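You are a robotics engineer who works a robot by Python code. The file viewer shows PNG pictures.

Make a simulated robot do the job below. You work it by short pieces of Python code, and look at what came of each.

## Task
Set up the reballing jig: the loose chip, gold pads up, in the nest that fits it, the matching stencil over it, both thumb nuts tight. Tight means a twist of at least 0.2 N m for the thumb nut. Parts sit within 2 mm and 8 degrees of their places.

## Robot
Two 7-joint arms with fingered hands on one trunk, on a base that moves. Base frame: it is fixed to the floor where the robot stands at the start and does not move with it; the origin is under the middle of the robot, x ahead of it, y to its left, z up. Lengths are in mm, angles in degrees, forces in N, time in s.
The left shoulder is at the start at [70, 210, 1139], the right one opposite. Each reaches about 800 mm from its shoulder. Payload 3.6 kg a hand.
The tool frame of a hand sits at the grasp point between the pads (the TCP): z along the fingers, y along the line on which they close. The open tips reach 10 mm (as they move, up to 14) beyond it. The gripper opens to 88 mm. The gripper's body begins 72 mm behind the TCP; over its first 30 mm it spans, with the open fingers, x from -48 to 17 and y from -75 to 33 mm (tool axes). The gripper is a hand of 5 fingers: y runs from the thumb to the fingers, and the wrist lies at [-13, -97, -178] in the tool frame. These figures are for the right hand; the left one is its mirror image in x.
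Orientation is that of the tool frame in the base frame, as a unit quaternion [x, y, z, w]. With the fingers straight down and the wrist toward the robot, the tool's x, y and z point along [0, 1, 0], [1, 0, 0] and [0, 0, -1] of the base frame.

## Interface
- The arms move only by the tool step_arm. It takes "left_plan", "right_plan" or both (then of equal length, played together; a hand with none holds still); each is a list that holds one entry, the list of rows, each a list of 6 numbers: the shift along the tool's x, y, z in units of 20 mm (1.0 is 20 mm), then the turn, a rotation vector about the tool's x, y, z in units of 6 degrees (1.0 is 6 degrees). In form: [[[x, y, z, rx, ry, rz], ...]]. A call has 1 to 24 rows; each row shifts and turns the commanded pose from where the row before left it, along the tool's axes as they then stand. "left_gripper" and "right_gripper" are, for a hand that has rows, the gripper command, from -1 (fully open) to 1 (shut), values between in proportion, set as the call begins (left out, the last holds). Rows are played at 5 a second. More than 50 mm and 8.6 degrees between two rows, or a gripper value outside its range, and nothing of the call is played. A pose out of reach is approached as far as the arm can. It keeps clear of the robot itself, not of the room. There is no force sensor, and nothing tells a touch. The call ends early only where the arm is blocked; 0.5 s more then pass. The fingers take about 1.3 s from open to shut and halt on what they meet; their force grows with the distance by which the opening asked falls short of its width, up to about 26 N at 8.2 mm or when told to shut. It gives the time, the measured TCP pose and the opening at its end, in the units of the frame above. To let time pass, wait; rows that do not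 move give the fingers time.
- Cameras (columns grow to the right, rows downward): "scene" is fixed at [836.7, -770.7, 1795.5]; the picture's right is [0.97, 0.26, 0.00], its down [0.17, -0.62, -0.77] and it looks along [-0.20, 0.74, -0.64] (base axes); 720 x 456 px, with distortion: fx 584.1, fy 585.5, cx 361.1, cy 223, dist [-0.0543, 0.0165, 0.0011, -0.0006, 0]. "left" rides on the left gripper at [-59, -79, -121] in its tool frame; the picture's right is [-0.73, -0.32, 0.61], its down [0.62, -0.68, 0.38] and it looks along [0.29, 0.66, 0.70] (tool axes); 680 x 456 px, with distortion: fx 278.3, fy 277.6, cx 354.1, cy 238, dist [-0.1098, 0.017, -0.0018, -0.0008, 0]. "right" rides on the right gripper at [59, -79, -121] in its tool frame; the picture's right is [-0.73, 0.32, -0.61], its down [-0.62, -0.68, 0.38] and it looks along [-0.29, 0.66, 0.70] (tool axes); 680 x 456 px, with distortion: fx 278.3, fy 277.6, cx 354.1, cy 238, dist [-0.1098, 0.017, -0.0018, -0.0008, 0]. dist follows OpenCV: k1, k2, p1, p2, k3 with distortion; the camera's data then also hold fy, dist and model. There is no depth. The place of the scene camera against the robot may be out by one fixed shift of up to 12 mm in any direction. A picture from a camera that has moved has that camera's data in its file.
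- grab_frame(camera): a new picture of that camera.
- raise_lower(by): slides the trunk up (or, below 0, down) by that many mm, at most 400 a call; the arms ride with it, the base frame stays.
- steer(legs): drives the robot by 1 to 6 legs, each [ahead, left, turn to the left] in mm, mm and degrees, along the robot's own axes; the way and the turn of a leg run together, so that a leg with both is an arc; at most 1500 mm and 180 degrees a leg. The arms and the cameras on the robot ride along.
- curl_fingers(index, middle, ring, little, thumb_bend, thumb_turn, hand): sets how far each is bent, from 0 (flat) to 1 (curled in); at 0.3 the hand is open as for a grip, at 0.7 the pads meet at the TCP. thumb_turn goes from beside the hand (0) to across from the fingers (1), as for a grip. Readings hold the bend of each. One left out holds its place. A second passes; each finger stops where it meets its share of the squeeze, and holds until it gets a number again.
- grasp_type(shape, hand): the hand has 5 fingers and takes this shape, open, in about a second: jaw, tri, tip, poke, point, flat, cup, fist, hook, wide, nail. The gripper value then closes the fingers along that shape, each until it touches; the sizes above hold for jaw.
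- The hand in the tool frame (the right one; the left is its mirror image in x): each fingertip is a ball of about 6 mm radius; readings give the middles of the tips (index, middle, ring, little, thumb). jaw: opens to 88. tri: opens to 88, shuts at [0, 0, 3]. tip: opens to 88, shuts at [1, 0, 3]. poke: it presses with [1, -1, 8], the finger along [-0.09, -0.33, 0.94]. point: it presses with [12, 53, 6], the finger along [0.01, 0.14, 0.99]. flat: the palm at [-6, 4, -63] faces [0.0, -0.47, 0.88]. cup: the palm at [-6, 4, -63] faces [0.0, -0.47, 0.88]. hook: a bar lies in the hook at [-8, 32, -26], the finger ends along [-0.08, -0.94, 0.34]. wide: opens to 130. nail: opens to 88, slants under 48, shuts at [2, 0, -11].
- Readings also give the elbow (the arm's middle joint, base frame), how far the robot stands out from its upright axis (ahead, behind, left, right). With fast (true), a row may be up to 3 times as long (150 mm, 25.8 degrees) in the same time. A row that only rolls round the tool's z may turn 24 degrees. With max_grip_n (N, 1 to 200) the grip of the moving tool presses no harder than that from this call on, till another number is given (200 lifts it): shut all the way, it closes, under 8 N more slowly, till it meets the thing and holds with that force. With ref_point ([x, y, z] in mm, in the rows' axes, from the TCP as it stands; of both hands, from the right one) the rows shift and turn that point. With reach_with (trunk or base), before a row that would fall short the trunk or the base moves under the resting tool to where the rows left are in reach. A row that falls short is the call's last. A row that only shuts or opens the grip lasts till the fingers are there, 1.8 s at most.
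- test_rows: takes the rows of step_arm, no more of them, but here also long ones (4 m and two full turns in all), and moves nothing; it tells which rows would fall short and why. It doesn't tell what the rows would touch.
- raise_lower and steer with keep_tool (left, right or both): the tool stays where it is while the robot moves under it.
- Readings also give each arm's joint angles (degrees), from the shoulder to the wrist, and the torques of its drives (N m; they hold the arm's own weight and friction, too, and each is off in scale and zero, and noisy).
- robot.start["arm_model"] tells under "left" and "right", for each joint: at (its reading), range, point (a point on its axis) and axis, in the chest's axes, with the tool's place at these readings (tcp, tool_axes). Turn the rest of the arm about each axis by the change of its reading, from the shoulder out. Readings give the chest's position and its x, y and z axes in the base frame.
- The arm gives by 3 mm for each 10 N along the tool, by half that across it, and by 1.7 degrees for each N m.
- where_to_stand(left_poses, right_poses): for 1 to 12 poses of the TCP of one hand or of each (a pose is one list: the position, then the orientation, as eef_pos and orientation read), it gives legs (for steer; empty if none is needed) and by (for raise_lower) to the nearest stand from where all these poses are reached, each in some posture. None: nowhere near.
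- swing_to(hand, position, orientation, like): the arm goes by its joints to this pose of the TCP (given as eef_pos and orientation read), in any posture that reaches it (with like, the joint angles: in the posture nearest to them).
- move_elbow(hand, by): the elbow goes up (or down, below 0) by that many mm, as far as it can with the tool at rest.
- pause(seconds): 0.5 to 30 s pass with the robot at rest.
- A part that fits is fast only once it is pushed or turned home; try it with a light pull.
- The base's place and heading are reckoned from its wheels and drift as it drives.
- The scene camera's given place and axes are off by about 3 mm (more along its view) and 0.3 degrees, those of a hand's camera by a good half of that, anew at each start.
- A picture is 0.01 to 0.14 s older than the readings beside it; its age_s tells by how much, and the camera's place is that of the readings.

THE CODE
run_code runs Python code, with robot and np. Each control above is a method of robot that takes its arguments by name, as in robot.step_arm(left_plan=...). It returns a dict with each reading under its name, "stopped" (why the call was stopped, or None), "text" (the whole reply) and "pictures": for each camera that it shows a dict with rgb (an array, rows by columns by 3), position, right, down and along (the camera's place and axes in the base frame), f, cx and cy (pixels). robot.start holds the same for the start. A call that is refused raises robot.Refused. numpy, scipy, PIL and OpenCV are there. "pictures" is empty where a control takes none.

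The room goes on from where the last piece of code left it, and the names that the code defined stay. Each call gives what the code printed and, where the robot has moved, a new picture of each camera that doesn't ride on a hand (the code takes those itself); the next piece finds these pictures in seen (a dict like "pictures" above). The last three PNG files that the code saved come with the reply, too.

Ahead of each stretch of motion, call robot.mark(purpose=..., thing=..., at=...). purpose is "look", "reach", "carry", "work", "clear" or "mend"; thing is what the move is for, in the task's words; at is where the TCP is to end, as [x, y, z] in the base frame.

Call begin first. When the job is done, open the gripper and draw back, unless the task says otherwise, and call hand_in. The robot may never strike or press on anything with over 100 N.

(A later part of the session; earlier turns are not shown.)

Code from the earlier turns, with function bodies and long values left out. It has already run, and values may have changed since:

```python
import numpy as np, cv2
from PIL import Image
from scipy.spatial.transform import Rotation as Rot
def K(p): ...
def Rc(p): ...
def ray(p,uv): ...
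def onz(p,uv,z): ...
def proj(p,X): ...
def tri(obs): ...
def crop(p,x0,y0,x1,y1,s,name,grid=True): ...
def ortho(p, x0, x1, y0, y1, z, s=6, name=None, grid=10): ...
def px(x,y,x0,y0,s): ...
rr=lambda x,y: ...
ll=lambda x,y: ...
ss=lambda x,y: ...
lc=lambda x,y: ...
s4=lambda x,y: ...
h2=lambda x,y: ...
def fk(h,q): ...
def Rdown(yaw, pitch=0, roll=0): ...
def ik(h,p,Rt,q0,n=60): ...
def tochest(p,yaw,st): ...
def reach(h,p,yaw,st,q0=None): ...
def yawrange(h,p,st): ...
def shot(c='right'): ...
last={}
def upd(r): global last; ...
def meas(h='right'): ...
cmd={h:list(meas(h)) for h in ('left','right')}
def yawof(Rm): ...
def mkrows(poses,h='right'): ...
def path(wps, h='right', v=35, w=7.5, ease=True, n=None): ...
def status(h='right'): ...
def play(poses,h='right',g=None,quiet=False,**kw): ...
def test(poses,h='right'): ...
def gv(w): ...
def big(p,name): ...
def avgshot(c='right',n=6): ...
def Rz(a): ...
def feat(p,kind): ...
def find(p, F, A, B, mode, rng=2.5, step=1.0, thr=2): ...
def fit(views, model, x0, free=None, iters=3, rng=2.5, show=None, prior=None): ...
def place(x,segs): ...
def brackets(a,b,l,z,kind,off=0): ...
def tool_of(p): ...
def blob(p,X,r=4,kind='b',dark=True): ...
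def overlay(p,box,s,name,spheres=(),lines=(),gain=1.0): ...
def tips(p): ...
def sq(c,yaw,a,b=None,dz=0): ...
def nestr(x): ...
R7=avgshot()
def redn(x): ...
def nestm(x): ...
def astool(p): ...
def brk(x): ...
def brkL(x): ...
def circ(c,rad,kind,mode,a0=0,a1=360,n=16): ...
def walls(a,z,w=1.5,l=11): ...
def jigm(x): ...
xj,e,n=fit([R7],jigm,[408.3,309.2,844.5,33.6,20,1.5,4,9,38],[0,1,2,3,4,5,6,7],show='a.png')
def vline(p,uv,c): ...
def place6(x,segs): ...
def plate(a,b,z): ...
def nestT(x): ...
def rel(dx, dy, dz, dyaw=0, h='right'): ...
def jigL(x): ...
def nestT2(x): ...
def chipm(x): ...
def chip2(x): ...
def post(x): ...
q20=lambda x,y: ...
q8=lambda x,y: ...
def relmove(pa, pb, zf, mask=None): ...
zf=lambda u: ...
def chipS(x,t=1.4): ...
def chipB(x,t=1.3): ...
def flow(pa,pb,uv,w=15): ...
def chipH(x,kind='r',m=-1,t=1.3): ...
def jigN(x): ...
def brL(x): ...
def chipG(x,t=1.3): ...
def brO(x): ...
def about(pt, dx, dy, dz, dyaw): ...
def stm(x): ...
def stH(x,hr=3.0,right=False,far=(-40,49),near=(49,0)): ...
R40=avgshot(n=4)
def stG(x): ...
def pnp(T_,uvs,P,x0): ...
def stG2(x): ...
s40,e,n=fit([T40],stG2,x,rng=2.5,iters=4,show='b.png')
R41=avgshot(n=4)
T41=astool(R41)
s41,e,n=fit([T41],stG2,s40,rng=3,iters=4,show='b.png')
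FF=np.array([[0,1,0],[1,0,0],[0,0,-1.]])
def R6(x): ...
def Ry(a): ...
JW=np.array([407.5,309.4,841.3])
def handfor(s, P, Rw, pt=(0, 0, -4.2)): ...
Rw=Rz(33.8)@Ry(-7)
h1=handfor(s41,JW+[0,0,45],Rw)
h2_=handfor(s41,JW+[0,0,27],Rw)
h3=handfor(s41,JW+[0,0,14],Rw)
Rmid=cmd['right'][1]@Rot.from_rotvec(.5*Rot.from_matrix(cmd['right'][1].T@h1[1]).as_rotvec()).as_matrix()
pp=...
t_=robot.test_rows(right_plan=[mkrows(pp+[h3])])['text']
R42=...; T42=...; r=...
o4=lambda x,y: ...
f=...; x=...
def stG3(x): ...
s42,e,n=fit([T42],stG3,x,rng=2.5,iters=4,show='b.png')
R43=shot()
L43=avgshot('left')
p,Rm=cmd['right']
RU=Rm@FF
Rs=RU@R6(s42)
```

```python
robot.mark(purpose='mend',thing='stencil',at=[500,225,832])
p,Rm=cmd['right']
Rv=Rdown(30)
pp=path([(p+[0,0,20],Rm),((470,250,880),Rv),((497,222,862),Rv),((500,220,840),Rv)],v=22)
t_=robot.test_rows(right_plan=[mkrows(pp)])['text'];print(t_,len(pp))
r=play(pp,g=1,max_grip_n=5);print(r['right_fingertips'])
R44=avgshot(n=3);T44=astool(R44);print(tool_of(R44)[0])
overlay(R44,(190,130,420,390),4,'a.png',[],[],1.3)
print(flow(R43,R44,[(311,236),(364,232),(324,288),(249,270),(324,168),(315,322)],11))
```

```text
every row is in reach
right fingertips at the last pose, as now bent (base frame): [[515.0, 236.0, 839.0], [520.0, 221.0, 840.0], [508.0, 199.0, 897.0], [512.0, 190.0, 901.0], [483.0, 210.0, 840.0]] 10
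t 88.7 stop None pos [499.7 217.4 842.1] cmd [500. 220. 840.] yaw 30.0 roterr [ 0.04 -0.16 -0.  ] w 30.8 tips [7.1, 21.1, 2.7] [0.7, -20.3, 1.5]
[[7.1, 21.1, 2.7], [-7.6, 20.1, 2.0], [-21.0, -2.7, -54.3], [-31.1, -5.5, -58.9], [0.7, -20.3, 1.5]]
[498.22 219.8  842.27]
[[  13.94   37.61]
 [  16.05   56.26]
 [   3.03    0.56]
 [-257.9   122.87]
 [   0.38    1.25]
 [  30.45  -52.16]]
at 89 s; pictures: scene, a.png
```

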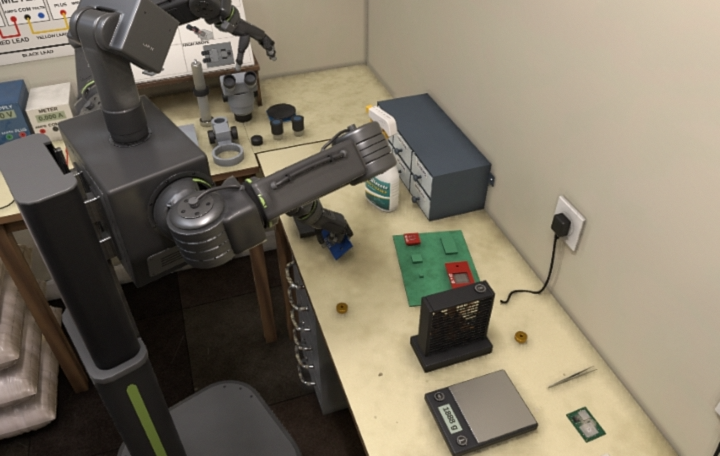

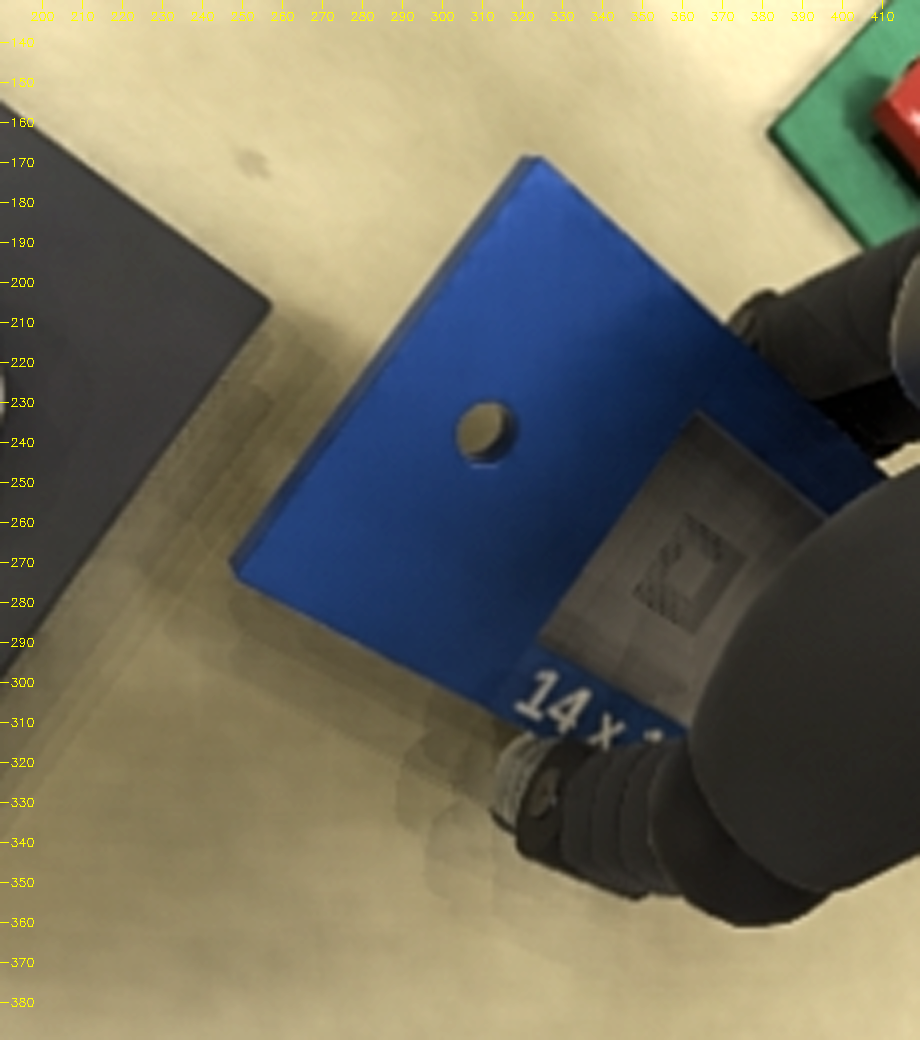

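```python
r=play([rel(0,0,-5.5),rel(0,0,-9.2)],quiet=True)
r=play([tuple(cmd['right'])],g=gv(76))
R45=avgshot(n=3);T45=astool(R45);print(tool_of(R45)[0],r['right_fingertips'])
overlay(R45,(190,130,440,420),4,'a.png',[],[],1.3);
```

```text
t 91.3 stop None pos [499.5 219.  833.9] cmd [500.  220.  830.8] yaw 30.0 roterr [ 0.04 -0.16 -0.  ] w 75.9 tips [7.6, 44.3, 3.7] [0.1, -45.8, 3.0]
[499.98 220.28 834.2 ] [[7.6, 44.3, 3.7], [-7.8, 44.1, 3.7], [-20.8, -5.8, -46.6], [-31.0, -7.1, -51.7], [0.1, -45.8, 3.0]]
at 91 s; pictures: scene, a.png
```

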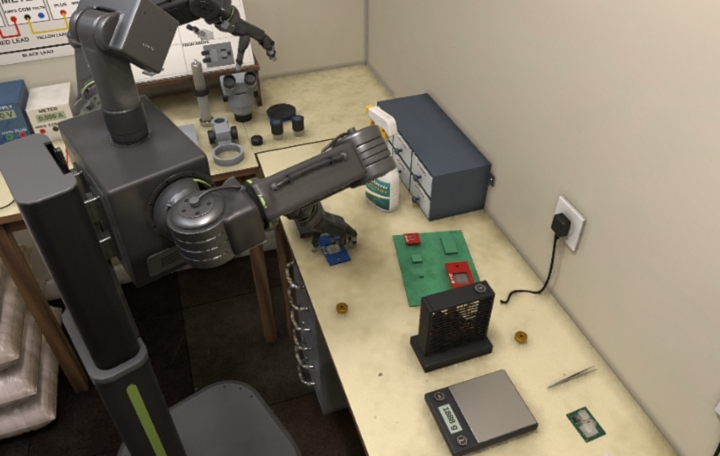

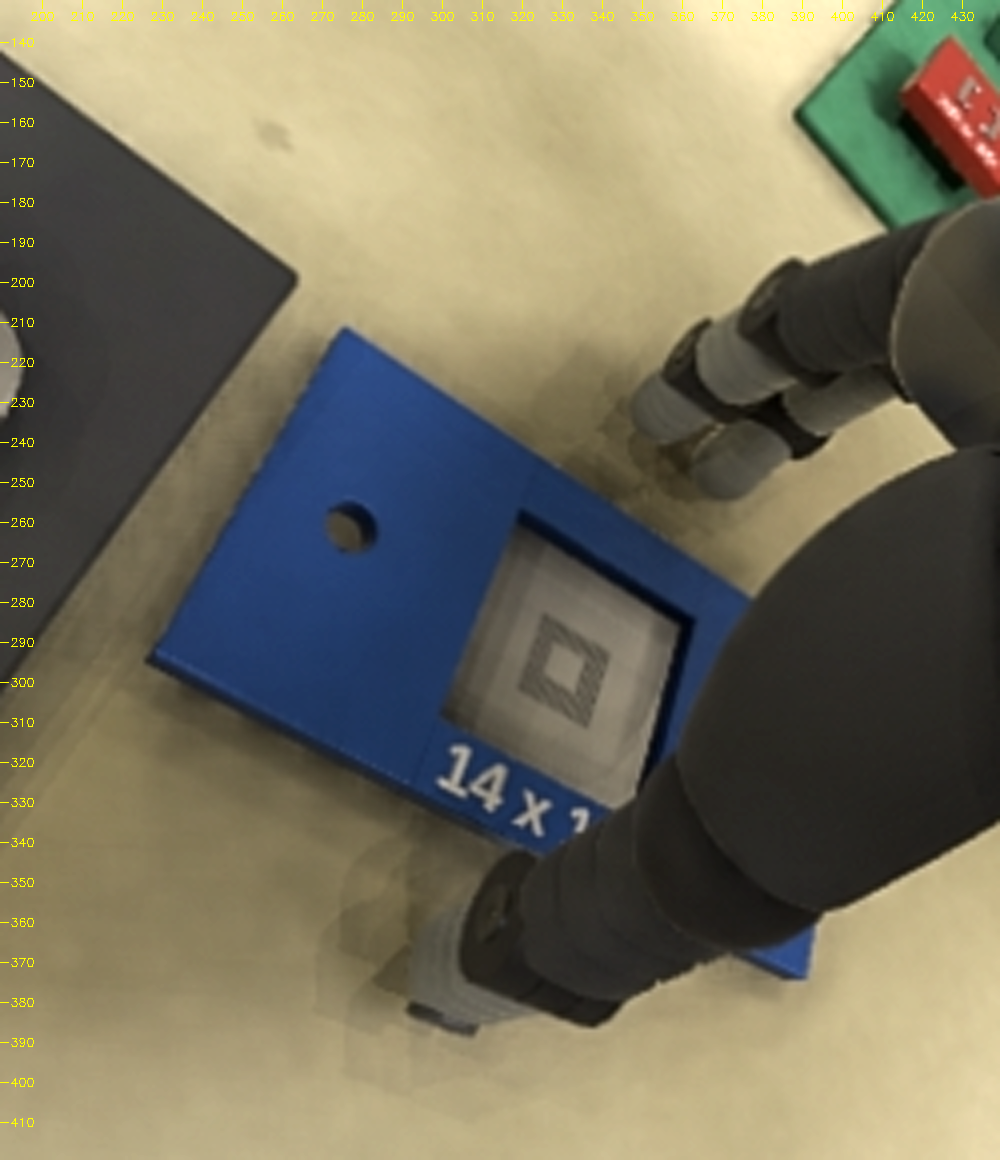

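```python
o4=lambda x,y:px(x,y,190,130,4)
x,f=pnp(T45,np.array([o4(352,527),o4(519,510),o4(694,622),o4(441,711),o4(345,326),o4(156,651),o4(808,975)]),[(0,38,0),(17,17,0),(17,-17,0),(-17,17,0),(27,52,0),(-27,52,0),(-27,-52,0)],[0,0,-7,0,0,0]);print(x,f)
def stF(x):
    s=stH(x,3.26,far=(-20,49),near=(49,2));return s+place6(x,[((-25,-52,0),(-20,-52,0),'blue',1)])
s45,e,n=fit([T45],stF,[*x[:4],0,0],[0,1,2,3],rng=3,iters=4,show='b.png');print(s45,e,n)
dw=s45[3];d=s45[:3]-Rz(dw)@[-2.0,1.3,0]
r=play(path([rel(0,0,7,dw/2),rel(d[0],d[1],14,dw)],v=8))
r=upd(robot.grasp_type(shape='nail',hand='right'))
r=play(path([rel(0,0,-12)],v=6),g=gv(54));print(r['right_fingertips'],r['right_bend'])
R46=avgshot();T46=astool(R46);print(tool_of(R46)[0])
overlay(R46,(220,170,420,400),4,'a.png',tips(R46),[],1.3);
```

```text
[-0.66  0.61 -8.99  6.38 -0.44  1.17] [ 0.16 -0.04  0.22 -0.28 -0.2  -0.7  -0.1   0.59 -0.16  0.35  0.11 -0.28 -0.06  0.32]
[-1.27  0.82 -8.25  6.66  0.    0.  ] 0.22545361838553532 258
t 92.5 stop None pos [501.2 217.8 846.4] cmd [500.9 220.2 844.8] yaw 36.7 roterr [-0.15 -0.05  0.  ] w 76.1 tips [7.6, 44.3, 3.7] [0.1, -45.8, 3.0]
t 94.9 stop None pos [502.2 220.4 835.3] cmd [500.9 220.2 832.8] yaw 36.7 roterr [-0.15 -0.05  0.  ] w 55.1 tips [-0.5, 30.9, -7.3] [0.0, -33.3, -6.8]
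[[-0.5, 30.9, -7.3], [-7.3, -3.4, -40.0], [-20.8, -5.8, -46.6], [-30.8, -7.7, -51.7], [0.0, -33.3, -6.8]] [0.51, 0.93, 0.95, 0.96, 0.38, 1.0]
[500.38 220.55 834.24]
at 95 s; pictures: scene, b.png, a.png
```

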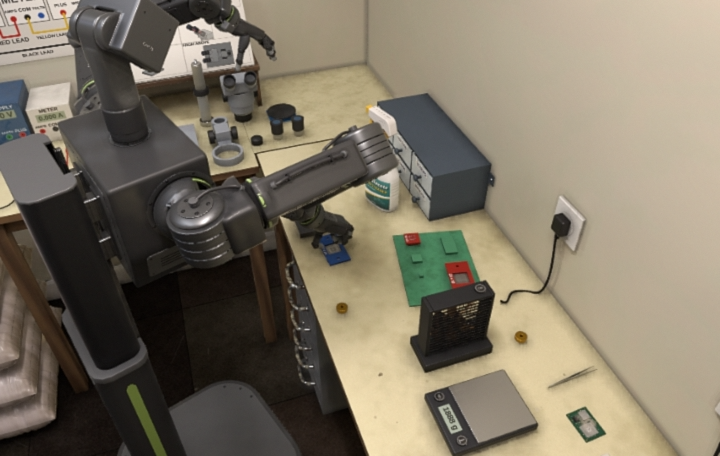

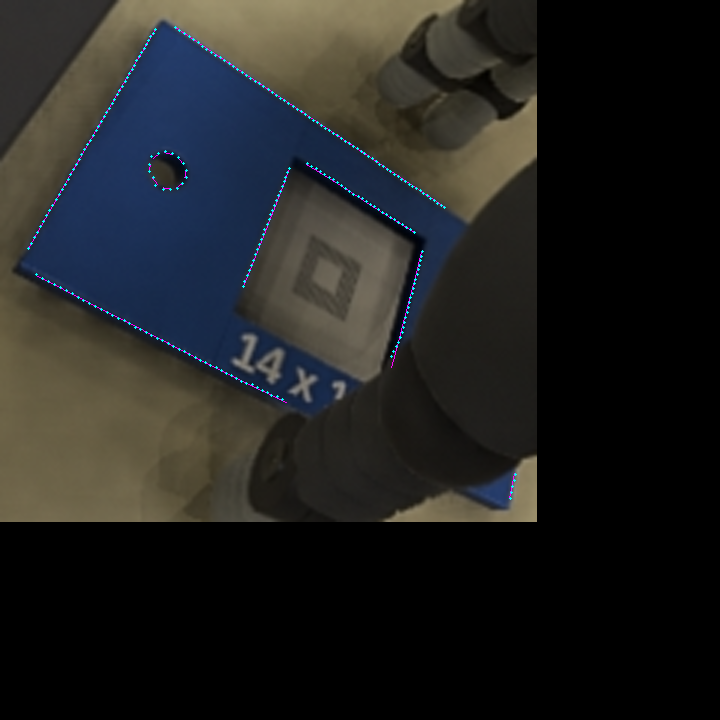

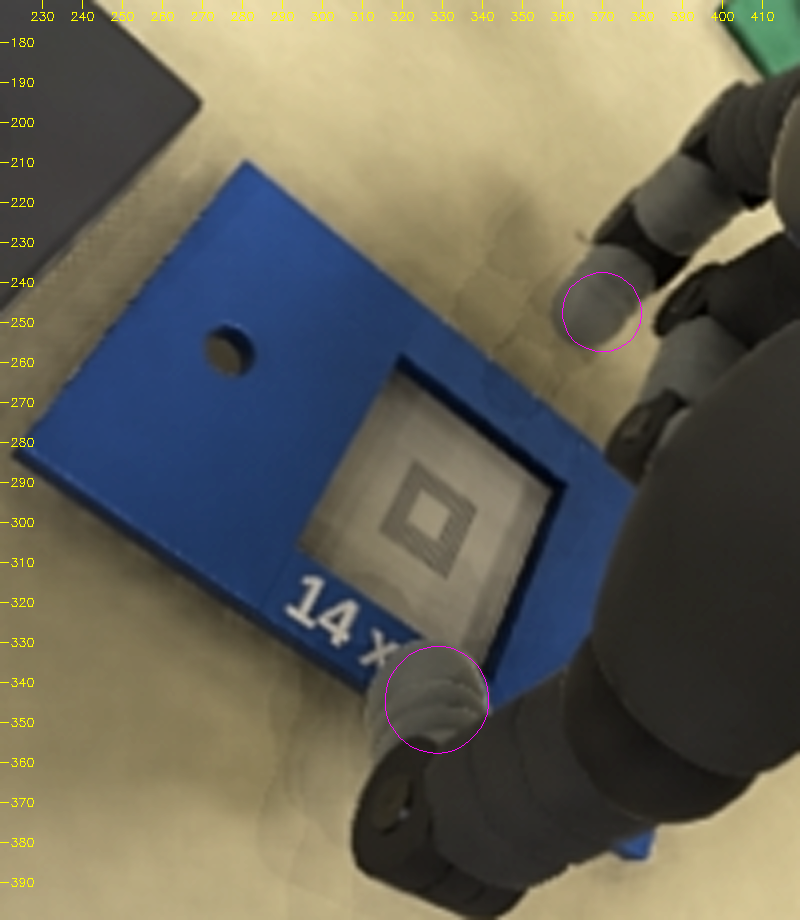

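```python
def stF(x):
    s=stH(x,3.26,far=(12,49),near=(49,8));return s[:3]+s[4:5]+s[6:]+place6(x,[((17,0,0),(17,14,0),'b',-1),((-17,14,0),(-17,4,0),'blue',-1)])
s46,e,n=fit([T46],stF,[-2,1.3,-9.5,0,0,0],[0,1,2,3],rng=3.5,iters=4,show='b.png');print(s46,e,n)
dx,dy,dw=s46[0]+2.85,s46[1]-0.7,s46[3];z0=cmd['right'][0][2]
assert max(abs(dx),abs(dy),abs(dw))<4
r=play([rel(dx,dy,-3,dw),rel(dx,dy,-5,dw),rel(dx,dy,-6,dw)],g=gv(58));print(r['right_fingertips'])
R47=avgshot();T47=astool(R47)
s47,e,n=fit([T47],stF,[-2.85,.7,s46[2]+6,0,0,0],[0,1,2,3],rng=3.5,iters=4);print(s47,e,n)
overlay(R47,(280,210,400,380),6,'a.png',tips(R47),[],1.3);
```

```text
[-3.09  1.79 -9.83 -0.11  0.    0.  ] 0.1838322611241762 192
t 96.1 stop None pos [500.7 219.3 828.8] cmd [500.  221.  826.8] yaw 36.7 roterr [-0.15 -0.05  0.11] w 57.5 tips [-0.2, 33.4, -4.6] [1.3, -34.4, -5.6]
[[-0.2, 33.4, -4.6], [-7.3, -3.4, -40.0], [-20.8, -5.8, -46.6], [-30.8, -7.7, -51.7], [1.3, -34.4, -5.6]]
[-2.3   1.02 -3.64 -0.08  0.    0.  ] 0.20062099975526848 191
at 96 s; pictures: scene, b.png, a.png
```

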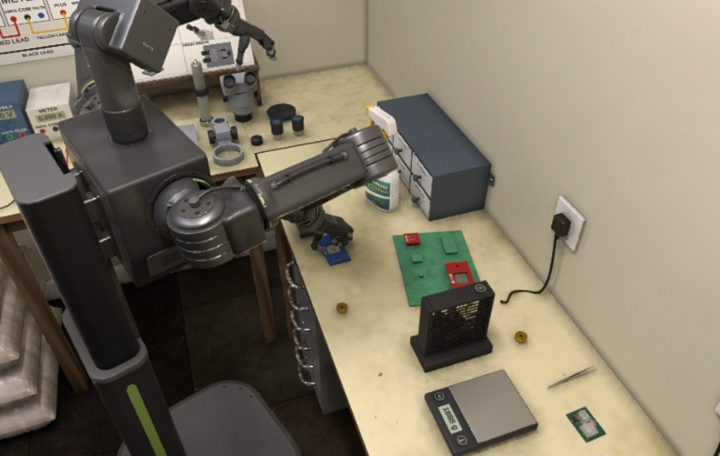

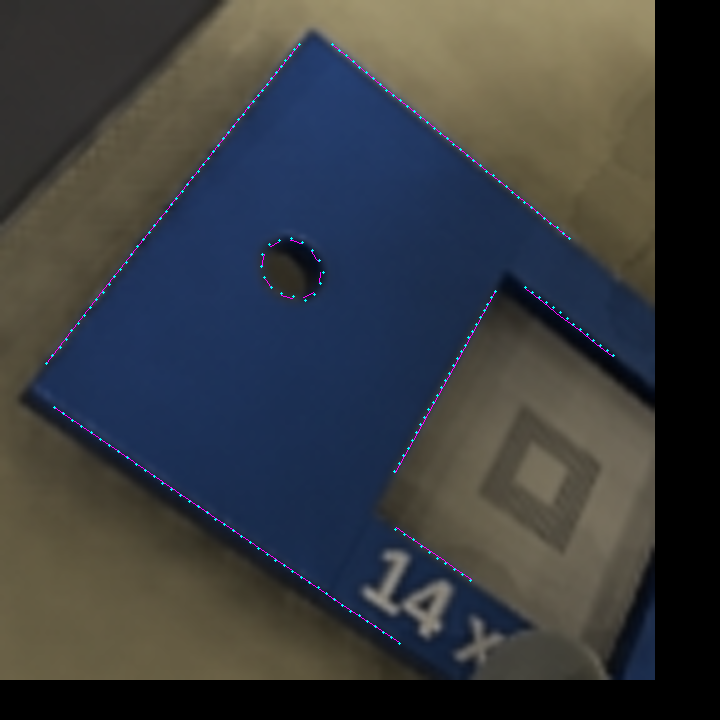

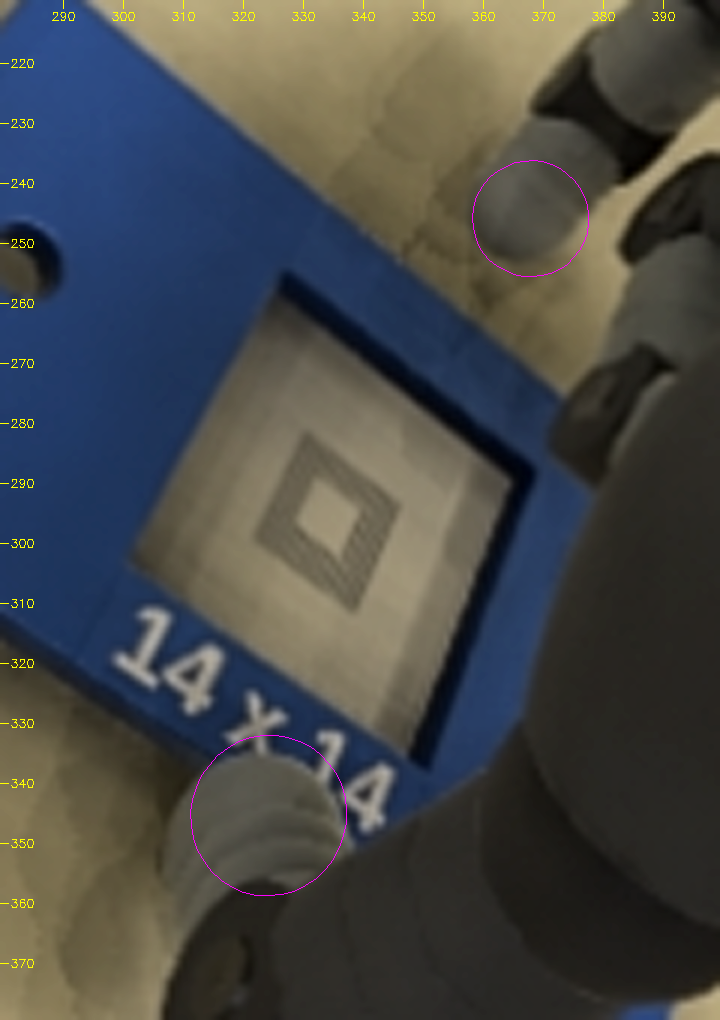

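```python
r=play([rel(.4,.2,-4.5),rel(.4,.2,-8),rel(.4,.2,-9.3)]);print(r['right_joint torques'])
R48=avgshot(n=4);T48=astool(R48)
s48,e,n=fit([T48],stF,[-2.7,.8,4.3,0,0,0],[0,1,2,3],rng=3.5,iters=4);print(s48,e,n)
assert s48[2]>2.5
r=play([rel(0,0,-1.2),rel(0,0,-2.4),rel(0,0,-3.0)],g=1,max_grip_n=5);print(r['right_joint torques'])
r=play([tuple(cmd['right'])],g=1);print(r['right_joint torques'])
R49=avgshot(n=4);T49=astool(R49)
s49,e,n=fit([T49],stF,s48+[0,0,3,0,0,0],[0,1,2,3],rng=3.5,iters=4);print(s49,e,n)
Image.fromarray(np.hstack([overlay(p,(290,210,400,380),6,None,[],[],1.4) for p in (R48,R49)])).save('a.png')
```

```text
t 97.4 stop None pos [502.1 221.7 822.2] cmd [500.2 221.4 817.5] yaw 36.7 roterr [0.   0.   0.11] w 57.2 tips [-0.2, 33.4, -4.6] [0.0, -34.5, -6.1]
[9.9, -0.5, 4.05, 0.99, -0.15, 0.21, 0.02]
[-3.07  0.64  3.32 -0.06  0.    0.  ] 0.16656973397209326 188
t 98.5 stop None pos [500.3 221.8 818.9] cmd [500.2 221.4 814.5] yaw 36.5 roterr [-0.05 -0.1  -0.04] w 48.7 tips [0.1, 30.3, -9.3] [0.2, -29.4, -10.7]
[9.3, 0.0, 3.58, 0.03, -0.1, 0.3, -0.06]
t 98.8 stop None pos [500.3 221.8 818.9] cmd [500.2 221.4 814.5] yaw 36.5 roterr [-0.05 -0.1  -0.04] w 48.7 tips [0.1, 30.3, -9.3] [0.2, -29.4, -10.7]
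[9.74, -0.51, 3.15, 0.53, -0.17, 0.29, -0.08]
[-1.29  0.03  5.76 -0.09  0.    0.  ] 0.18090956840480873 192
at 99 s; pictures: scene, a.png
```

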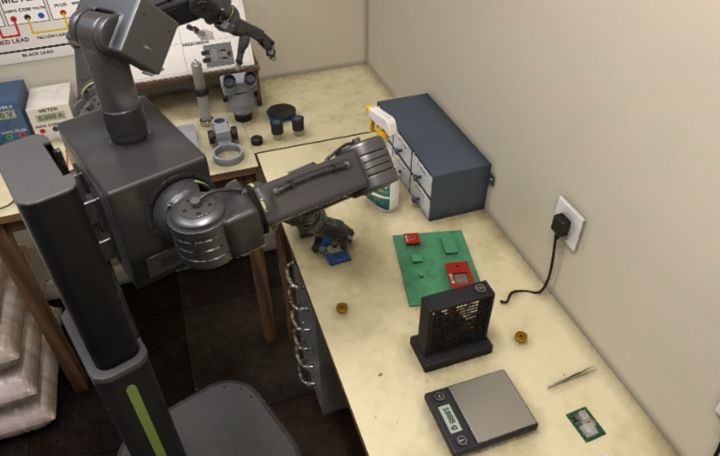

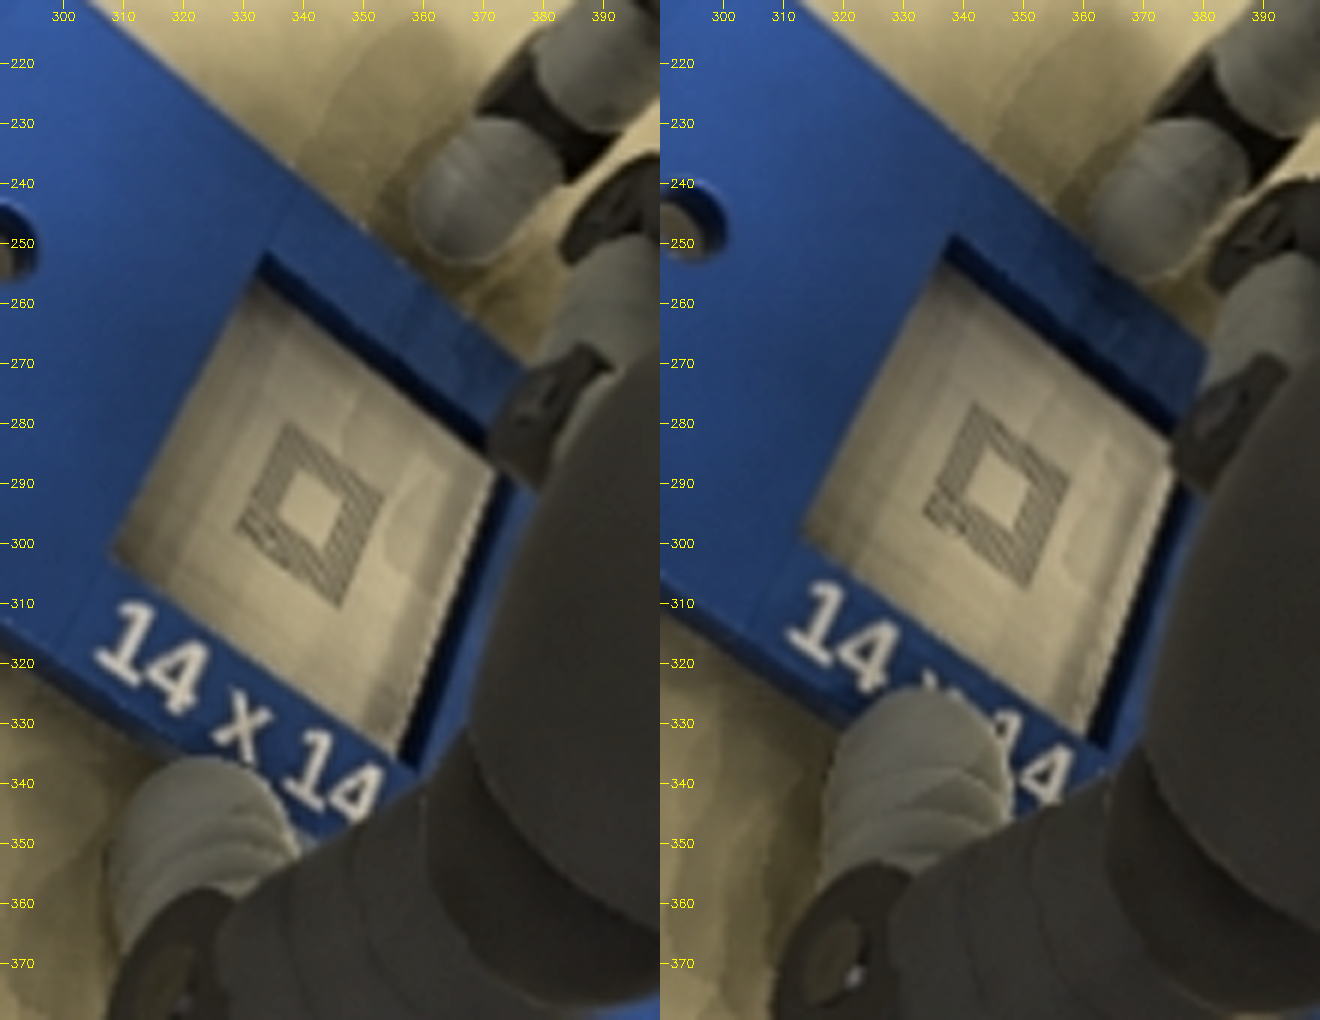

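```python
robot.mark(purpose='carry',thing='stencil',at=[410,309,845])
r=play([rel(0,0,d) for d in (4,9,13)])
R50=avgshot(n=4);T50=astool(R50)
s50,e,n=fit([T50],stF,s49,rng=3.5,iters=4,show='b.png');print(s50,e,n);print(*fit([T49],stF,s49,rng=3.5,iters=4))
Image.fromarray(np.hstack([overlay(p,(240,185,410,395),4,None,[],[],1.4) for p in (R49,R50)])).save('a.png')
```

```text
t 99.9 stop None pos [501.7 221.1 830.9] cmd [500.2 221.4 827.5] yaw 36.5 roterr [-0.21 -0.15 -0.04] w 49.2 tips [0.6, 29.4, -9.5] [-0.6, -30.1, -9.7]
[-1.53  0.44  4.46  0.18 -4.55 -0.04] 0.22598577644773896 185
[-1.2   0.01  5.61 -0.07  0.02 -0.15] 0.1760892752685398 192
at 100 s; pictures: scene, b.png, a.png
```

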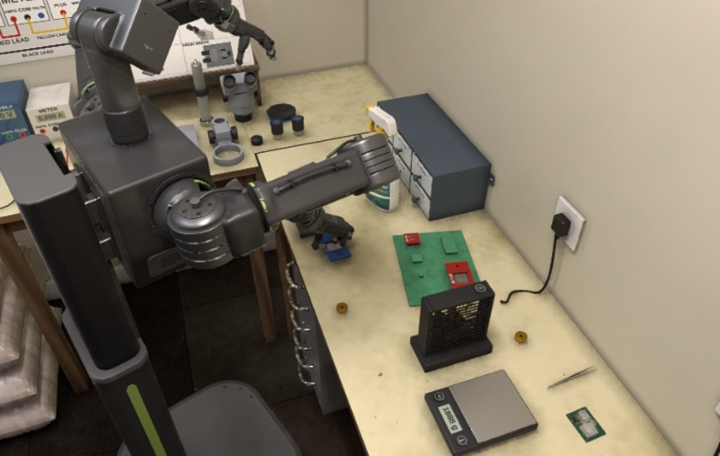

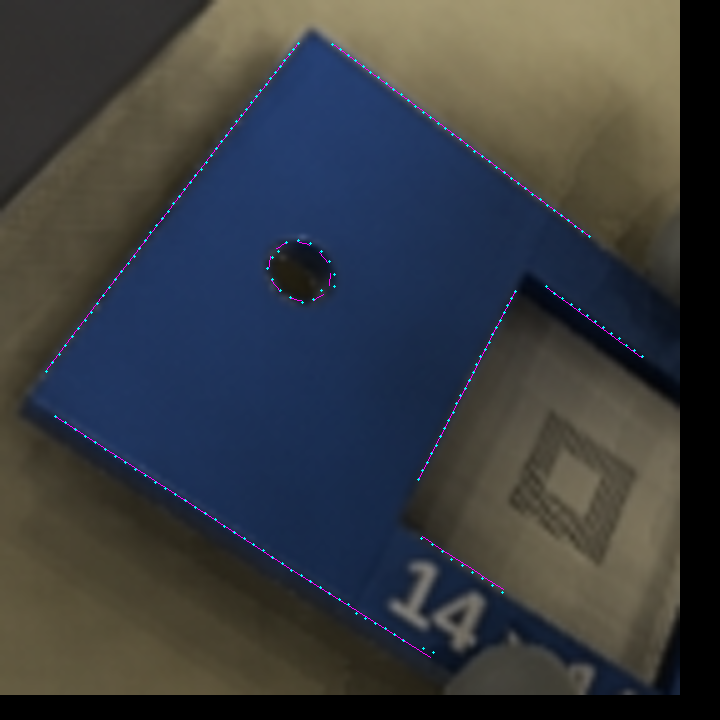

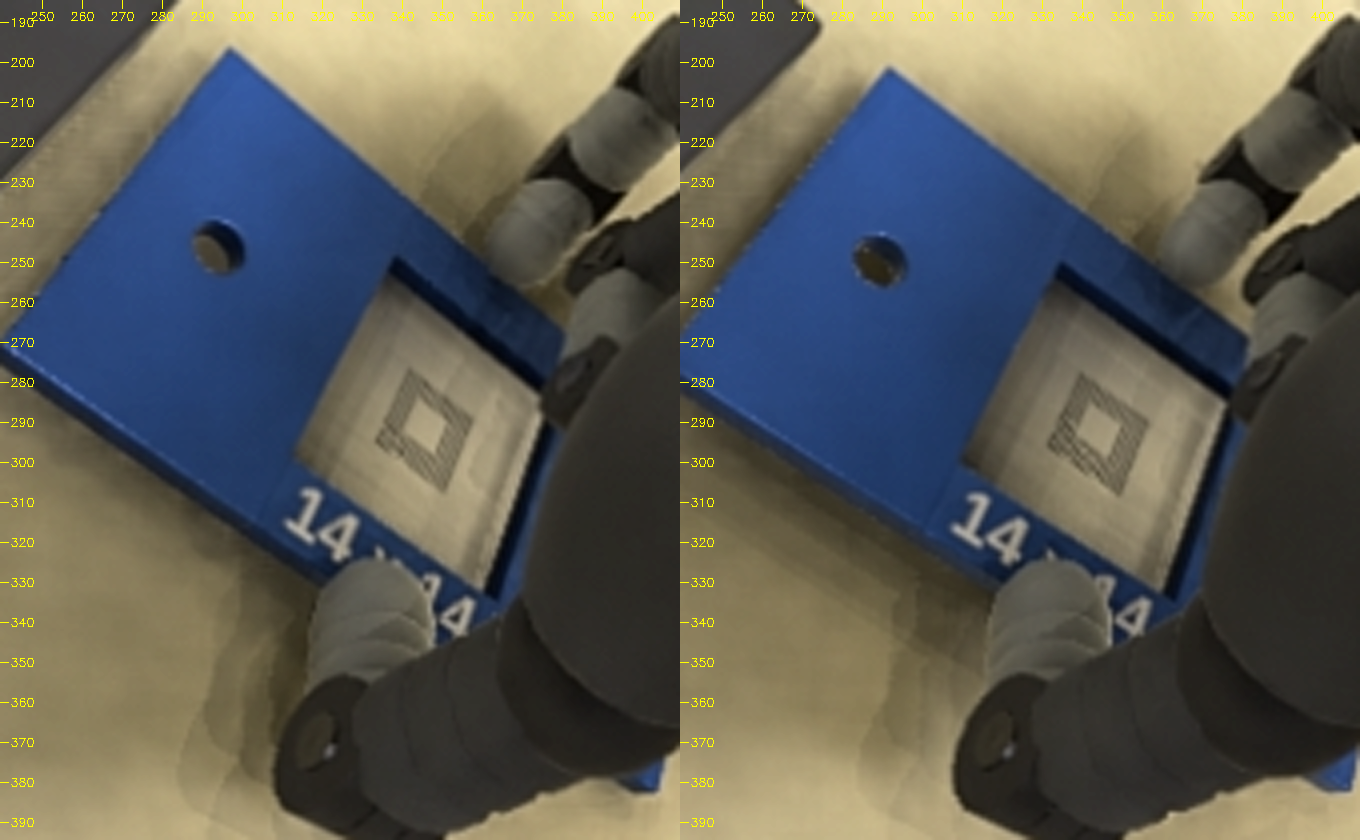

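```python
r=play(path([rel(0,0,30)],v=12))
R51=avgshot(n=3);T51=astool(R51)
s51,e,n=fit([T51],stF,s50,rng=4,iters=5,show='b.png');print(s51,e,n)
overlay(R51,(200,160,420,400),4,'a.png',[],[],1.4);
```

```text
t 101.2 stop None pos [499.9 221.6 859.6] cmd [500.2 221.4 857.5] yaw 36.5 roterr [-0.21 -0.15 -0.04] w 49.2 tips [0.6, 29.4, -9.5] [-0.6, -30.1, -9.7]
[-1.59  0.49  4.43  0.05 -6.5   0.17] 0.1978962713319814 171
at 101 s; pictures: scene, b.png, a.png
```

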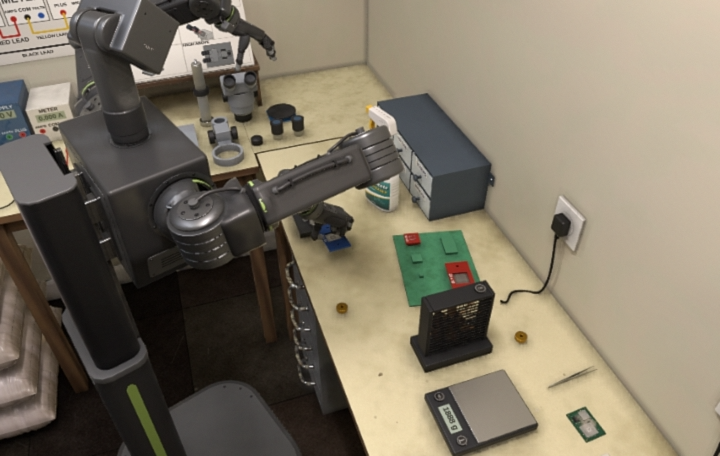

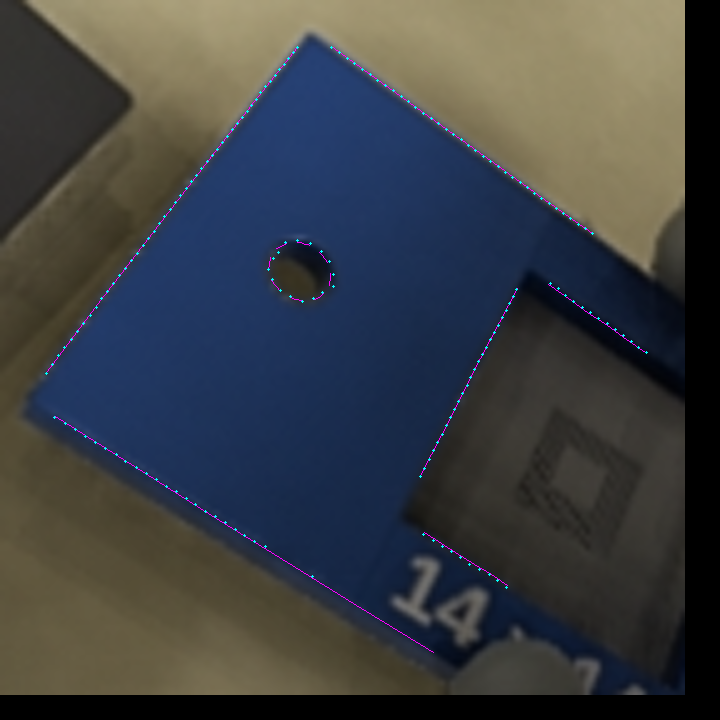

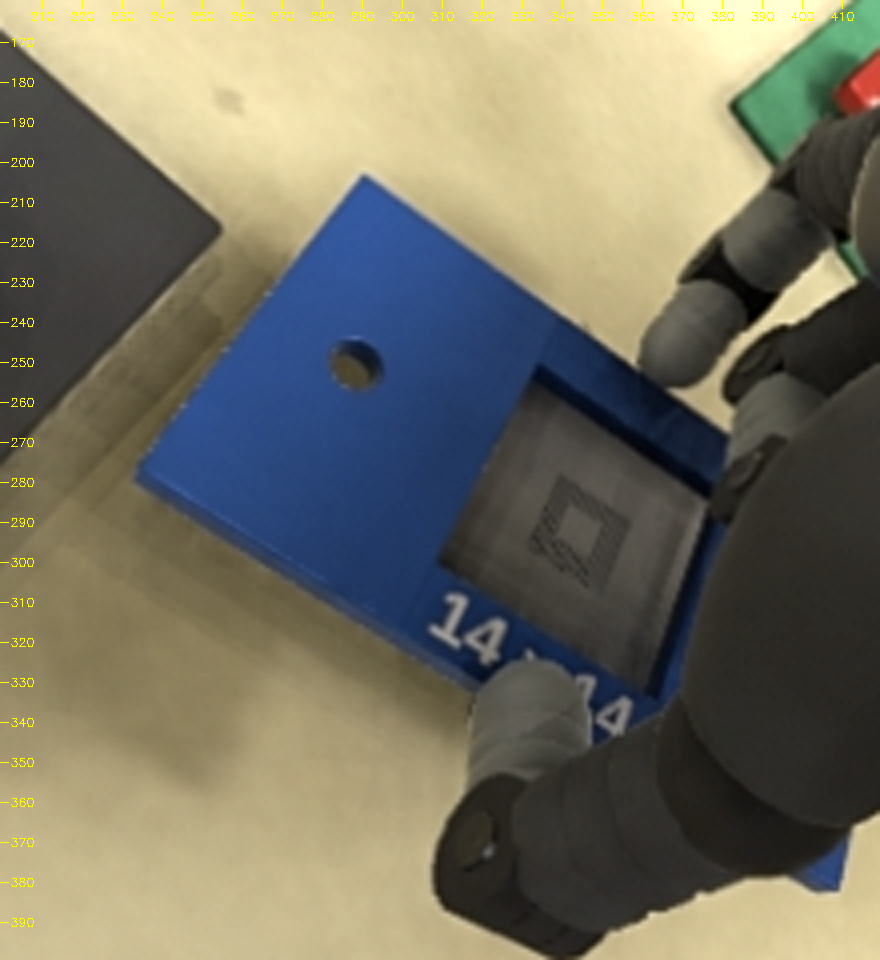

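```python
def Rx(a): return Rot.from_euler('x',a,degrees=True).as_matrix()
sE=s51+[-1.0,0.7,1.5,0,-1.5,0]
Rw=Rz(33.8)@Rx(-2)
h1=handfor(sE,JW+[0,0,40],Rw);h2_=handfor(sE,JW+[0,0,29],Rw);h3=handfor(sE,JW+[0,0,4],Rw)
print(h1[0],h2_[0],yawof(h1[1]))
Rmid=cmd['right'][1]@Rot.from_rotvec(.6*Rot.from_matrix(cmd['right'][1].T@h1[1]).as_rotvec()).as_matrix()
pp=path([((492,230,877),Rmid),(h1[0]+[8,-8,0],h1[1]),(h1[0]+[0,0,-4],h1[1]),h2_],v=22)
t_=robot.test_rows(right_plan=[mkrows(pp+[h3])])['text'];print(t_,len(pp))
if t_.startswith('every row'):
    r=play(pp);print(r['right_joint angles'],r['right_fingertips'])
    R52=avgshot(n=3);T52=astool(R52)
    overlay(R52,(170,150,420,420),4,'a.png',[],[],1.5)
    s52,e,n=fit([T52],stF,s51,rng=4,iters=5,show='b.png');print(s52,e,n)
```

```text
[409.9  310.51 879.48] [409.9  310.51 868.48] 33.736745304774445
every row is in reach
right fingertips at the last pose, as now bent (base frame): [[434.0, 326.0, 855.0], [415.0, 298.0, 892.0], [421.0, 285.0, 896.0], [426.0, 276.0, 899.0], [386.0, 292.0, 855.0]] 9
t 103.5 stop None pos [409.6 308.6 870.9] cmd [409.9 310.5 868.5] yaw 33.7 roterr [-0.13  0.   -0.  ] w 45.2 tips [-0.4, 29.9, -11.4] [1.3, -30.2, -10.4]
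[92.2, -4.7, -118.7, 98.7, 53.4, -80.8, 136.1] [[-0.4, 29.9, -11.4], [-7.5, -1.5, -47.4], [-20.9, -4.6, -53.7], [-31.6, -4.9, -58.1], [1.3, -30.2, -10.4]]
[ -2.49   1.11   5.71  -1.53 -11.81  -3.61] 0.3196976011686697 168
at 104 s; pictures: scene, a.png, b.png
```

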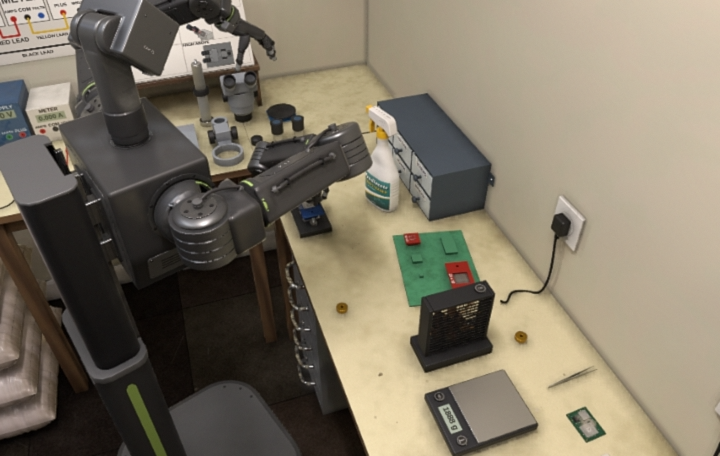

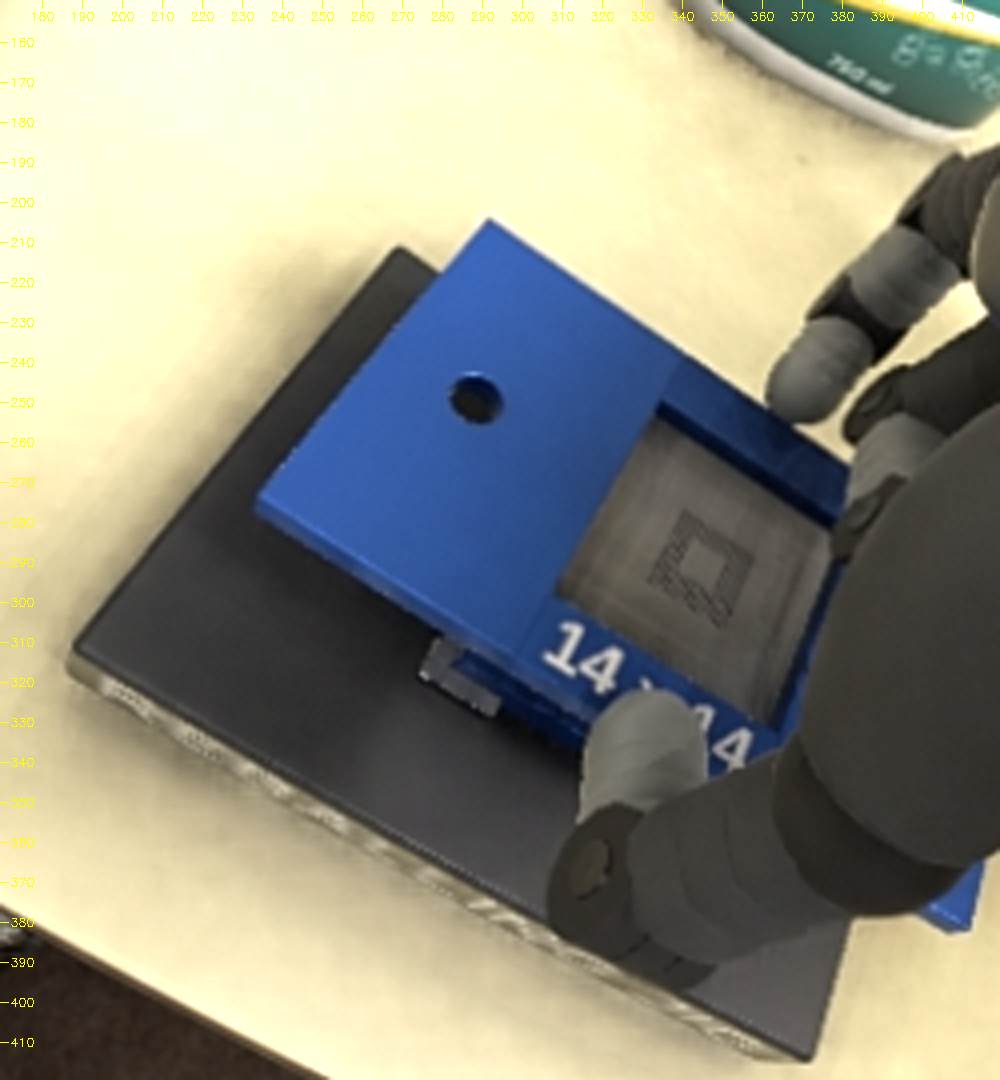

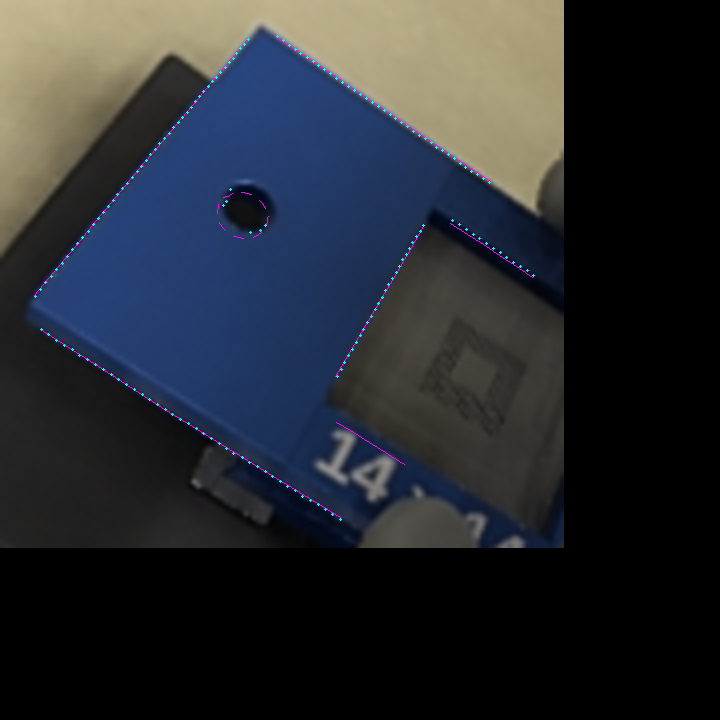

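```python
def stJ(x,t=4.2):
    a,b,w=27,52,17
    s=[((a,12,0),(a,49,0),'blue',1),((a-3,b,0),(-a+3,b,0),'blue',1),((-a,49,-t),(-a,24,-t),'blue',1),((w-3,w,0),(-w+3,w,0),'blue',-1),((-w,w-2,0),(-w,-13,0),'blue',-1),((w,-5,0),(w,w-2,0),'b',-1),
       ((-a+1,-b,0),(-a+8,-b,0),'blue',1),((-a,-43,-t),(-a,-b+1,-t),'blue',1)]+circ((0,38,0),3.26,'b',-1,0,360,8)
    return place6(x,s)
s52,e,n=fit([T52],stJ,[-1.6,.5,4.4,0,-8.5,0],rng=3,iters=5,show='b.png');print(s52,e,n)
p,Rm=cmd['right'];RU=Rm@FF
def jig_in_tool():
    p,Rm=cmd['right'];RU=Rm@FF;Rj=RU.T@Rz(33.8);y,pt,rl=Rot.from_matrix(Rj).as_euler('ZYX',degrees=True);return np.r_[RU.T@(JW-p),y,rl,pt]
# plate outline as seen in an earlier clear picture (same edge finder), then used here
def plt(x,d):
    return place6(x,[((d[0],52,-2.39),(d[0],58,-2.39),'gray',-1),((37,d[1],-2.39),(-37,d[1],-2.39),'gray',-1),((-d[2],57,-2.39),(-d[2],10,-2.39),'gray',2),((-37,-d[3],-2.39),(-22,-d[3],-2.39),'gray',-1)])
def wallN(x): return place6(x,[((-19.82,18,0),(-19.82,11,0),'gray',0)])
j7=np.r_[xj[:4],0,0]
d7,e,n=fit([R7],lambda d:plt(j7,d),[40.3,61.5,40.5,61.5],iters=3,show='c.png');print(d7,e)
j0=jig_in_tool();print(j0)
j52,e,n=fit([T52],lambda x:plt(x,d7)+wallN(x),j0,[0,1,2,3],rng=3,iters=4,show='a.png');print(j52,e,n)
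def report(s,j):
    Rj=R6(j)
    for nm,y in (('L',38),('R',-38)): print('hole',nm,'bottom vs stud top',Rj.T@(s[:3]+R6(s)@[0,y,-4.2]-j[:3])-[0,y,19.2])
    print('rel yaw,pitch,roll',Rot.from_matrix(Rj.T@R6(s)).as_euler('ZYX',degrees=True))
report(s52,j52);report(s52,j0)
```

```text
[ -1.02   0.86   5.    -1.73 -10.63  -0.62] 0.18268979757823142 214
[40.63 61.57 42.38 60.86] 0.08293764141838739
[ -2.69  -2.43 -27.07   0.05  -6.     0.17]
[ -1.62  -2.65 -29.54  -0.03  -6.     0.17] 0.24255426454828785 148
hole L bottom vs stud top [ 1.74 -0.6   8.28]
hole R bottom vs stud top [-0.67 -0.32 14.4 ]
rel yaw,pitch,roll [-1.77 -0.61 -4.62]
hole L bottom vs stud top [ 2.86 -0.56  5.79]
hole R bottom vs stud top [ 0.36 -0.28 11.91]
rel yaw,pitch,roll [-1.85 -0.6  -4.62]
at 104 s; pictures: b.png, c.png, a.png
```

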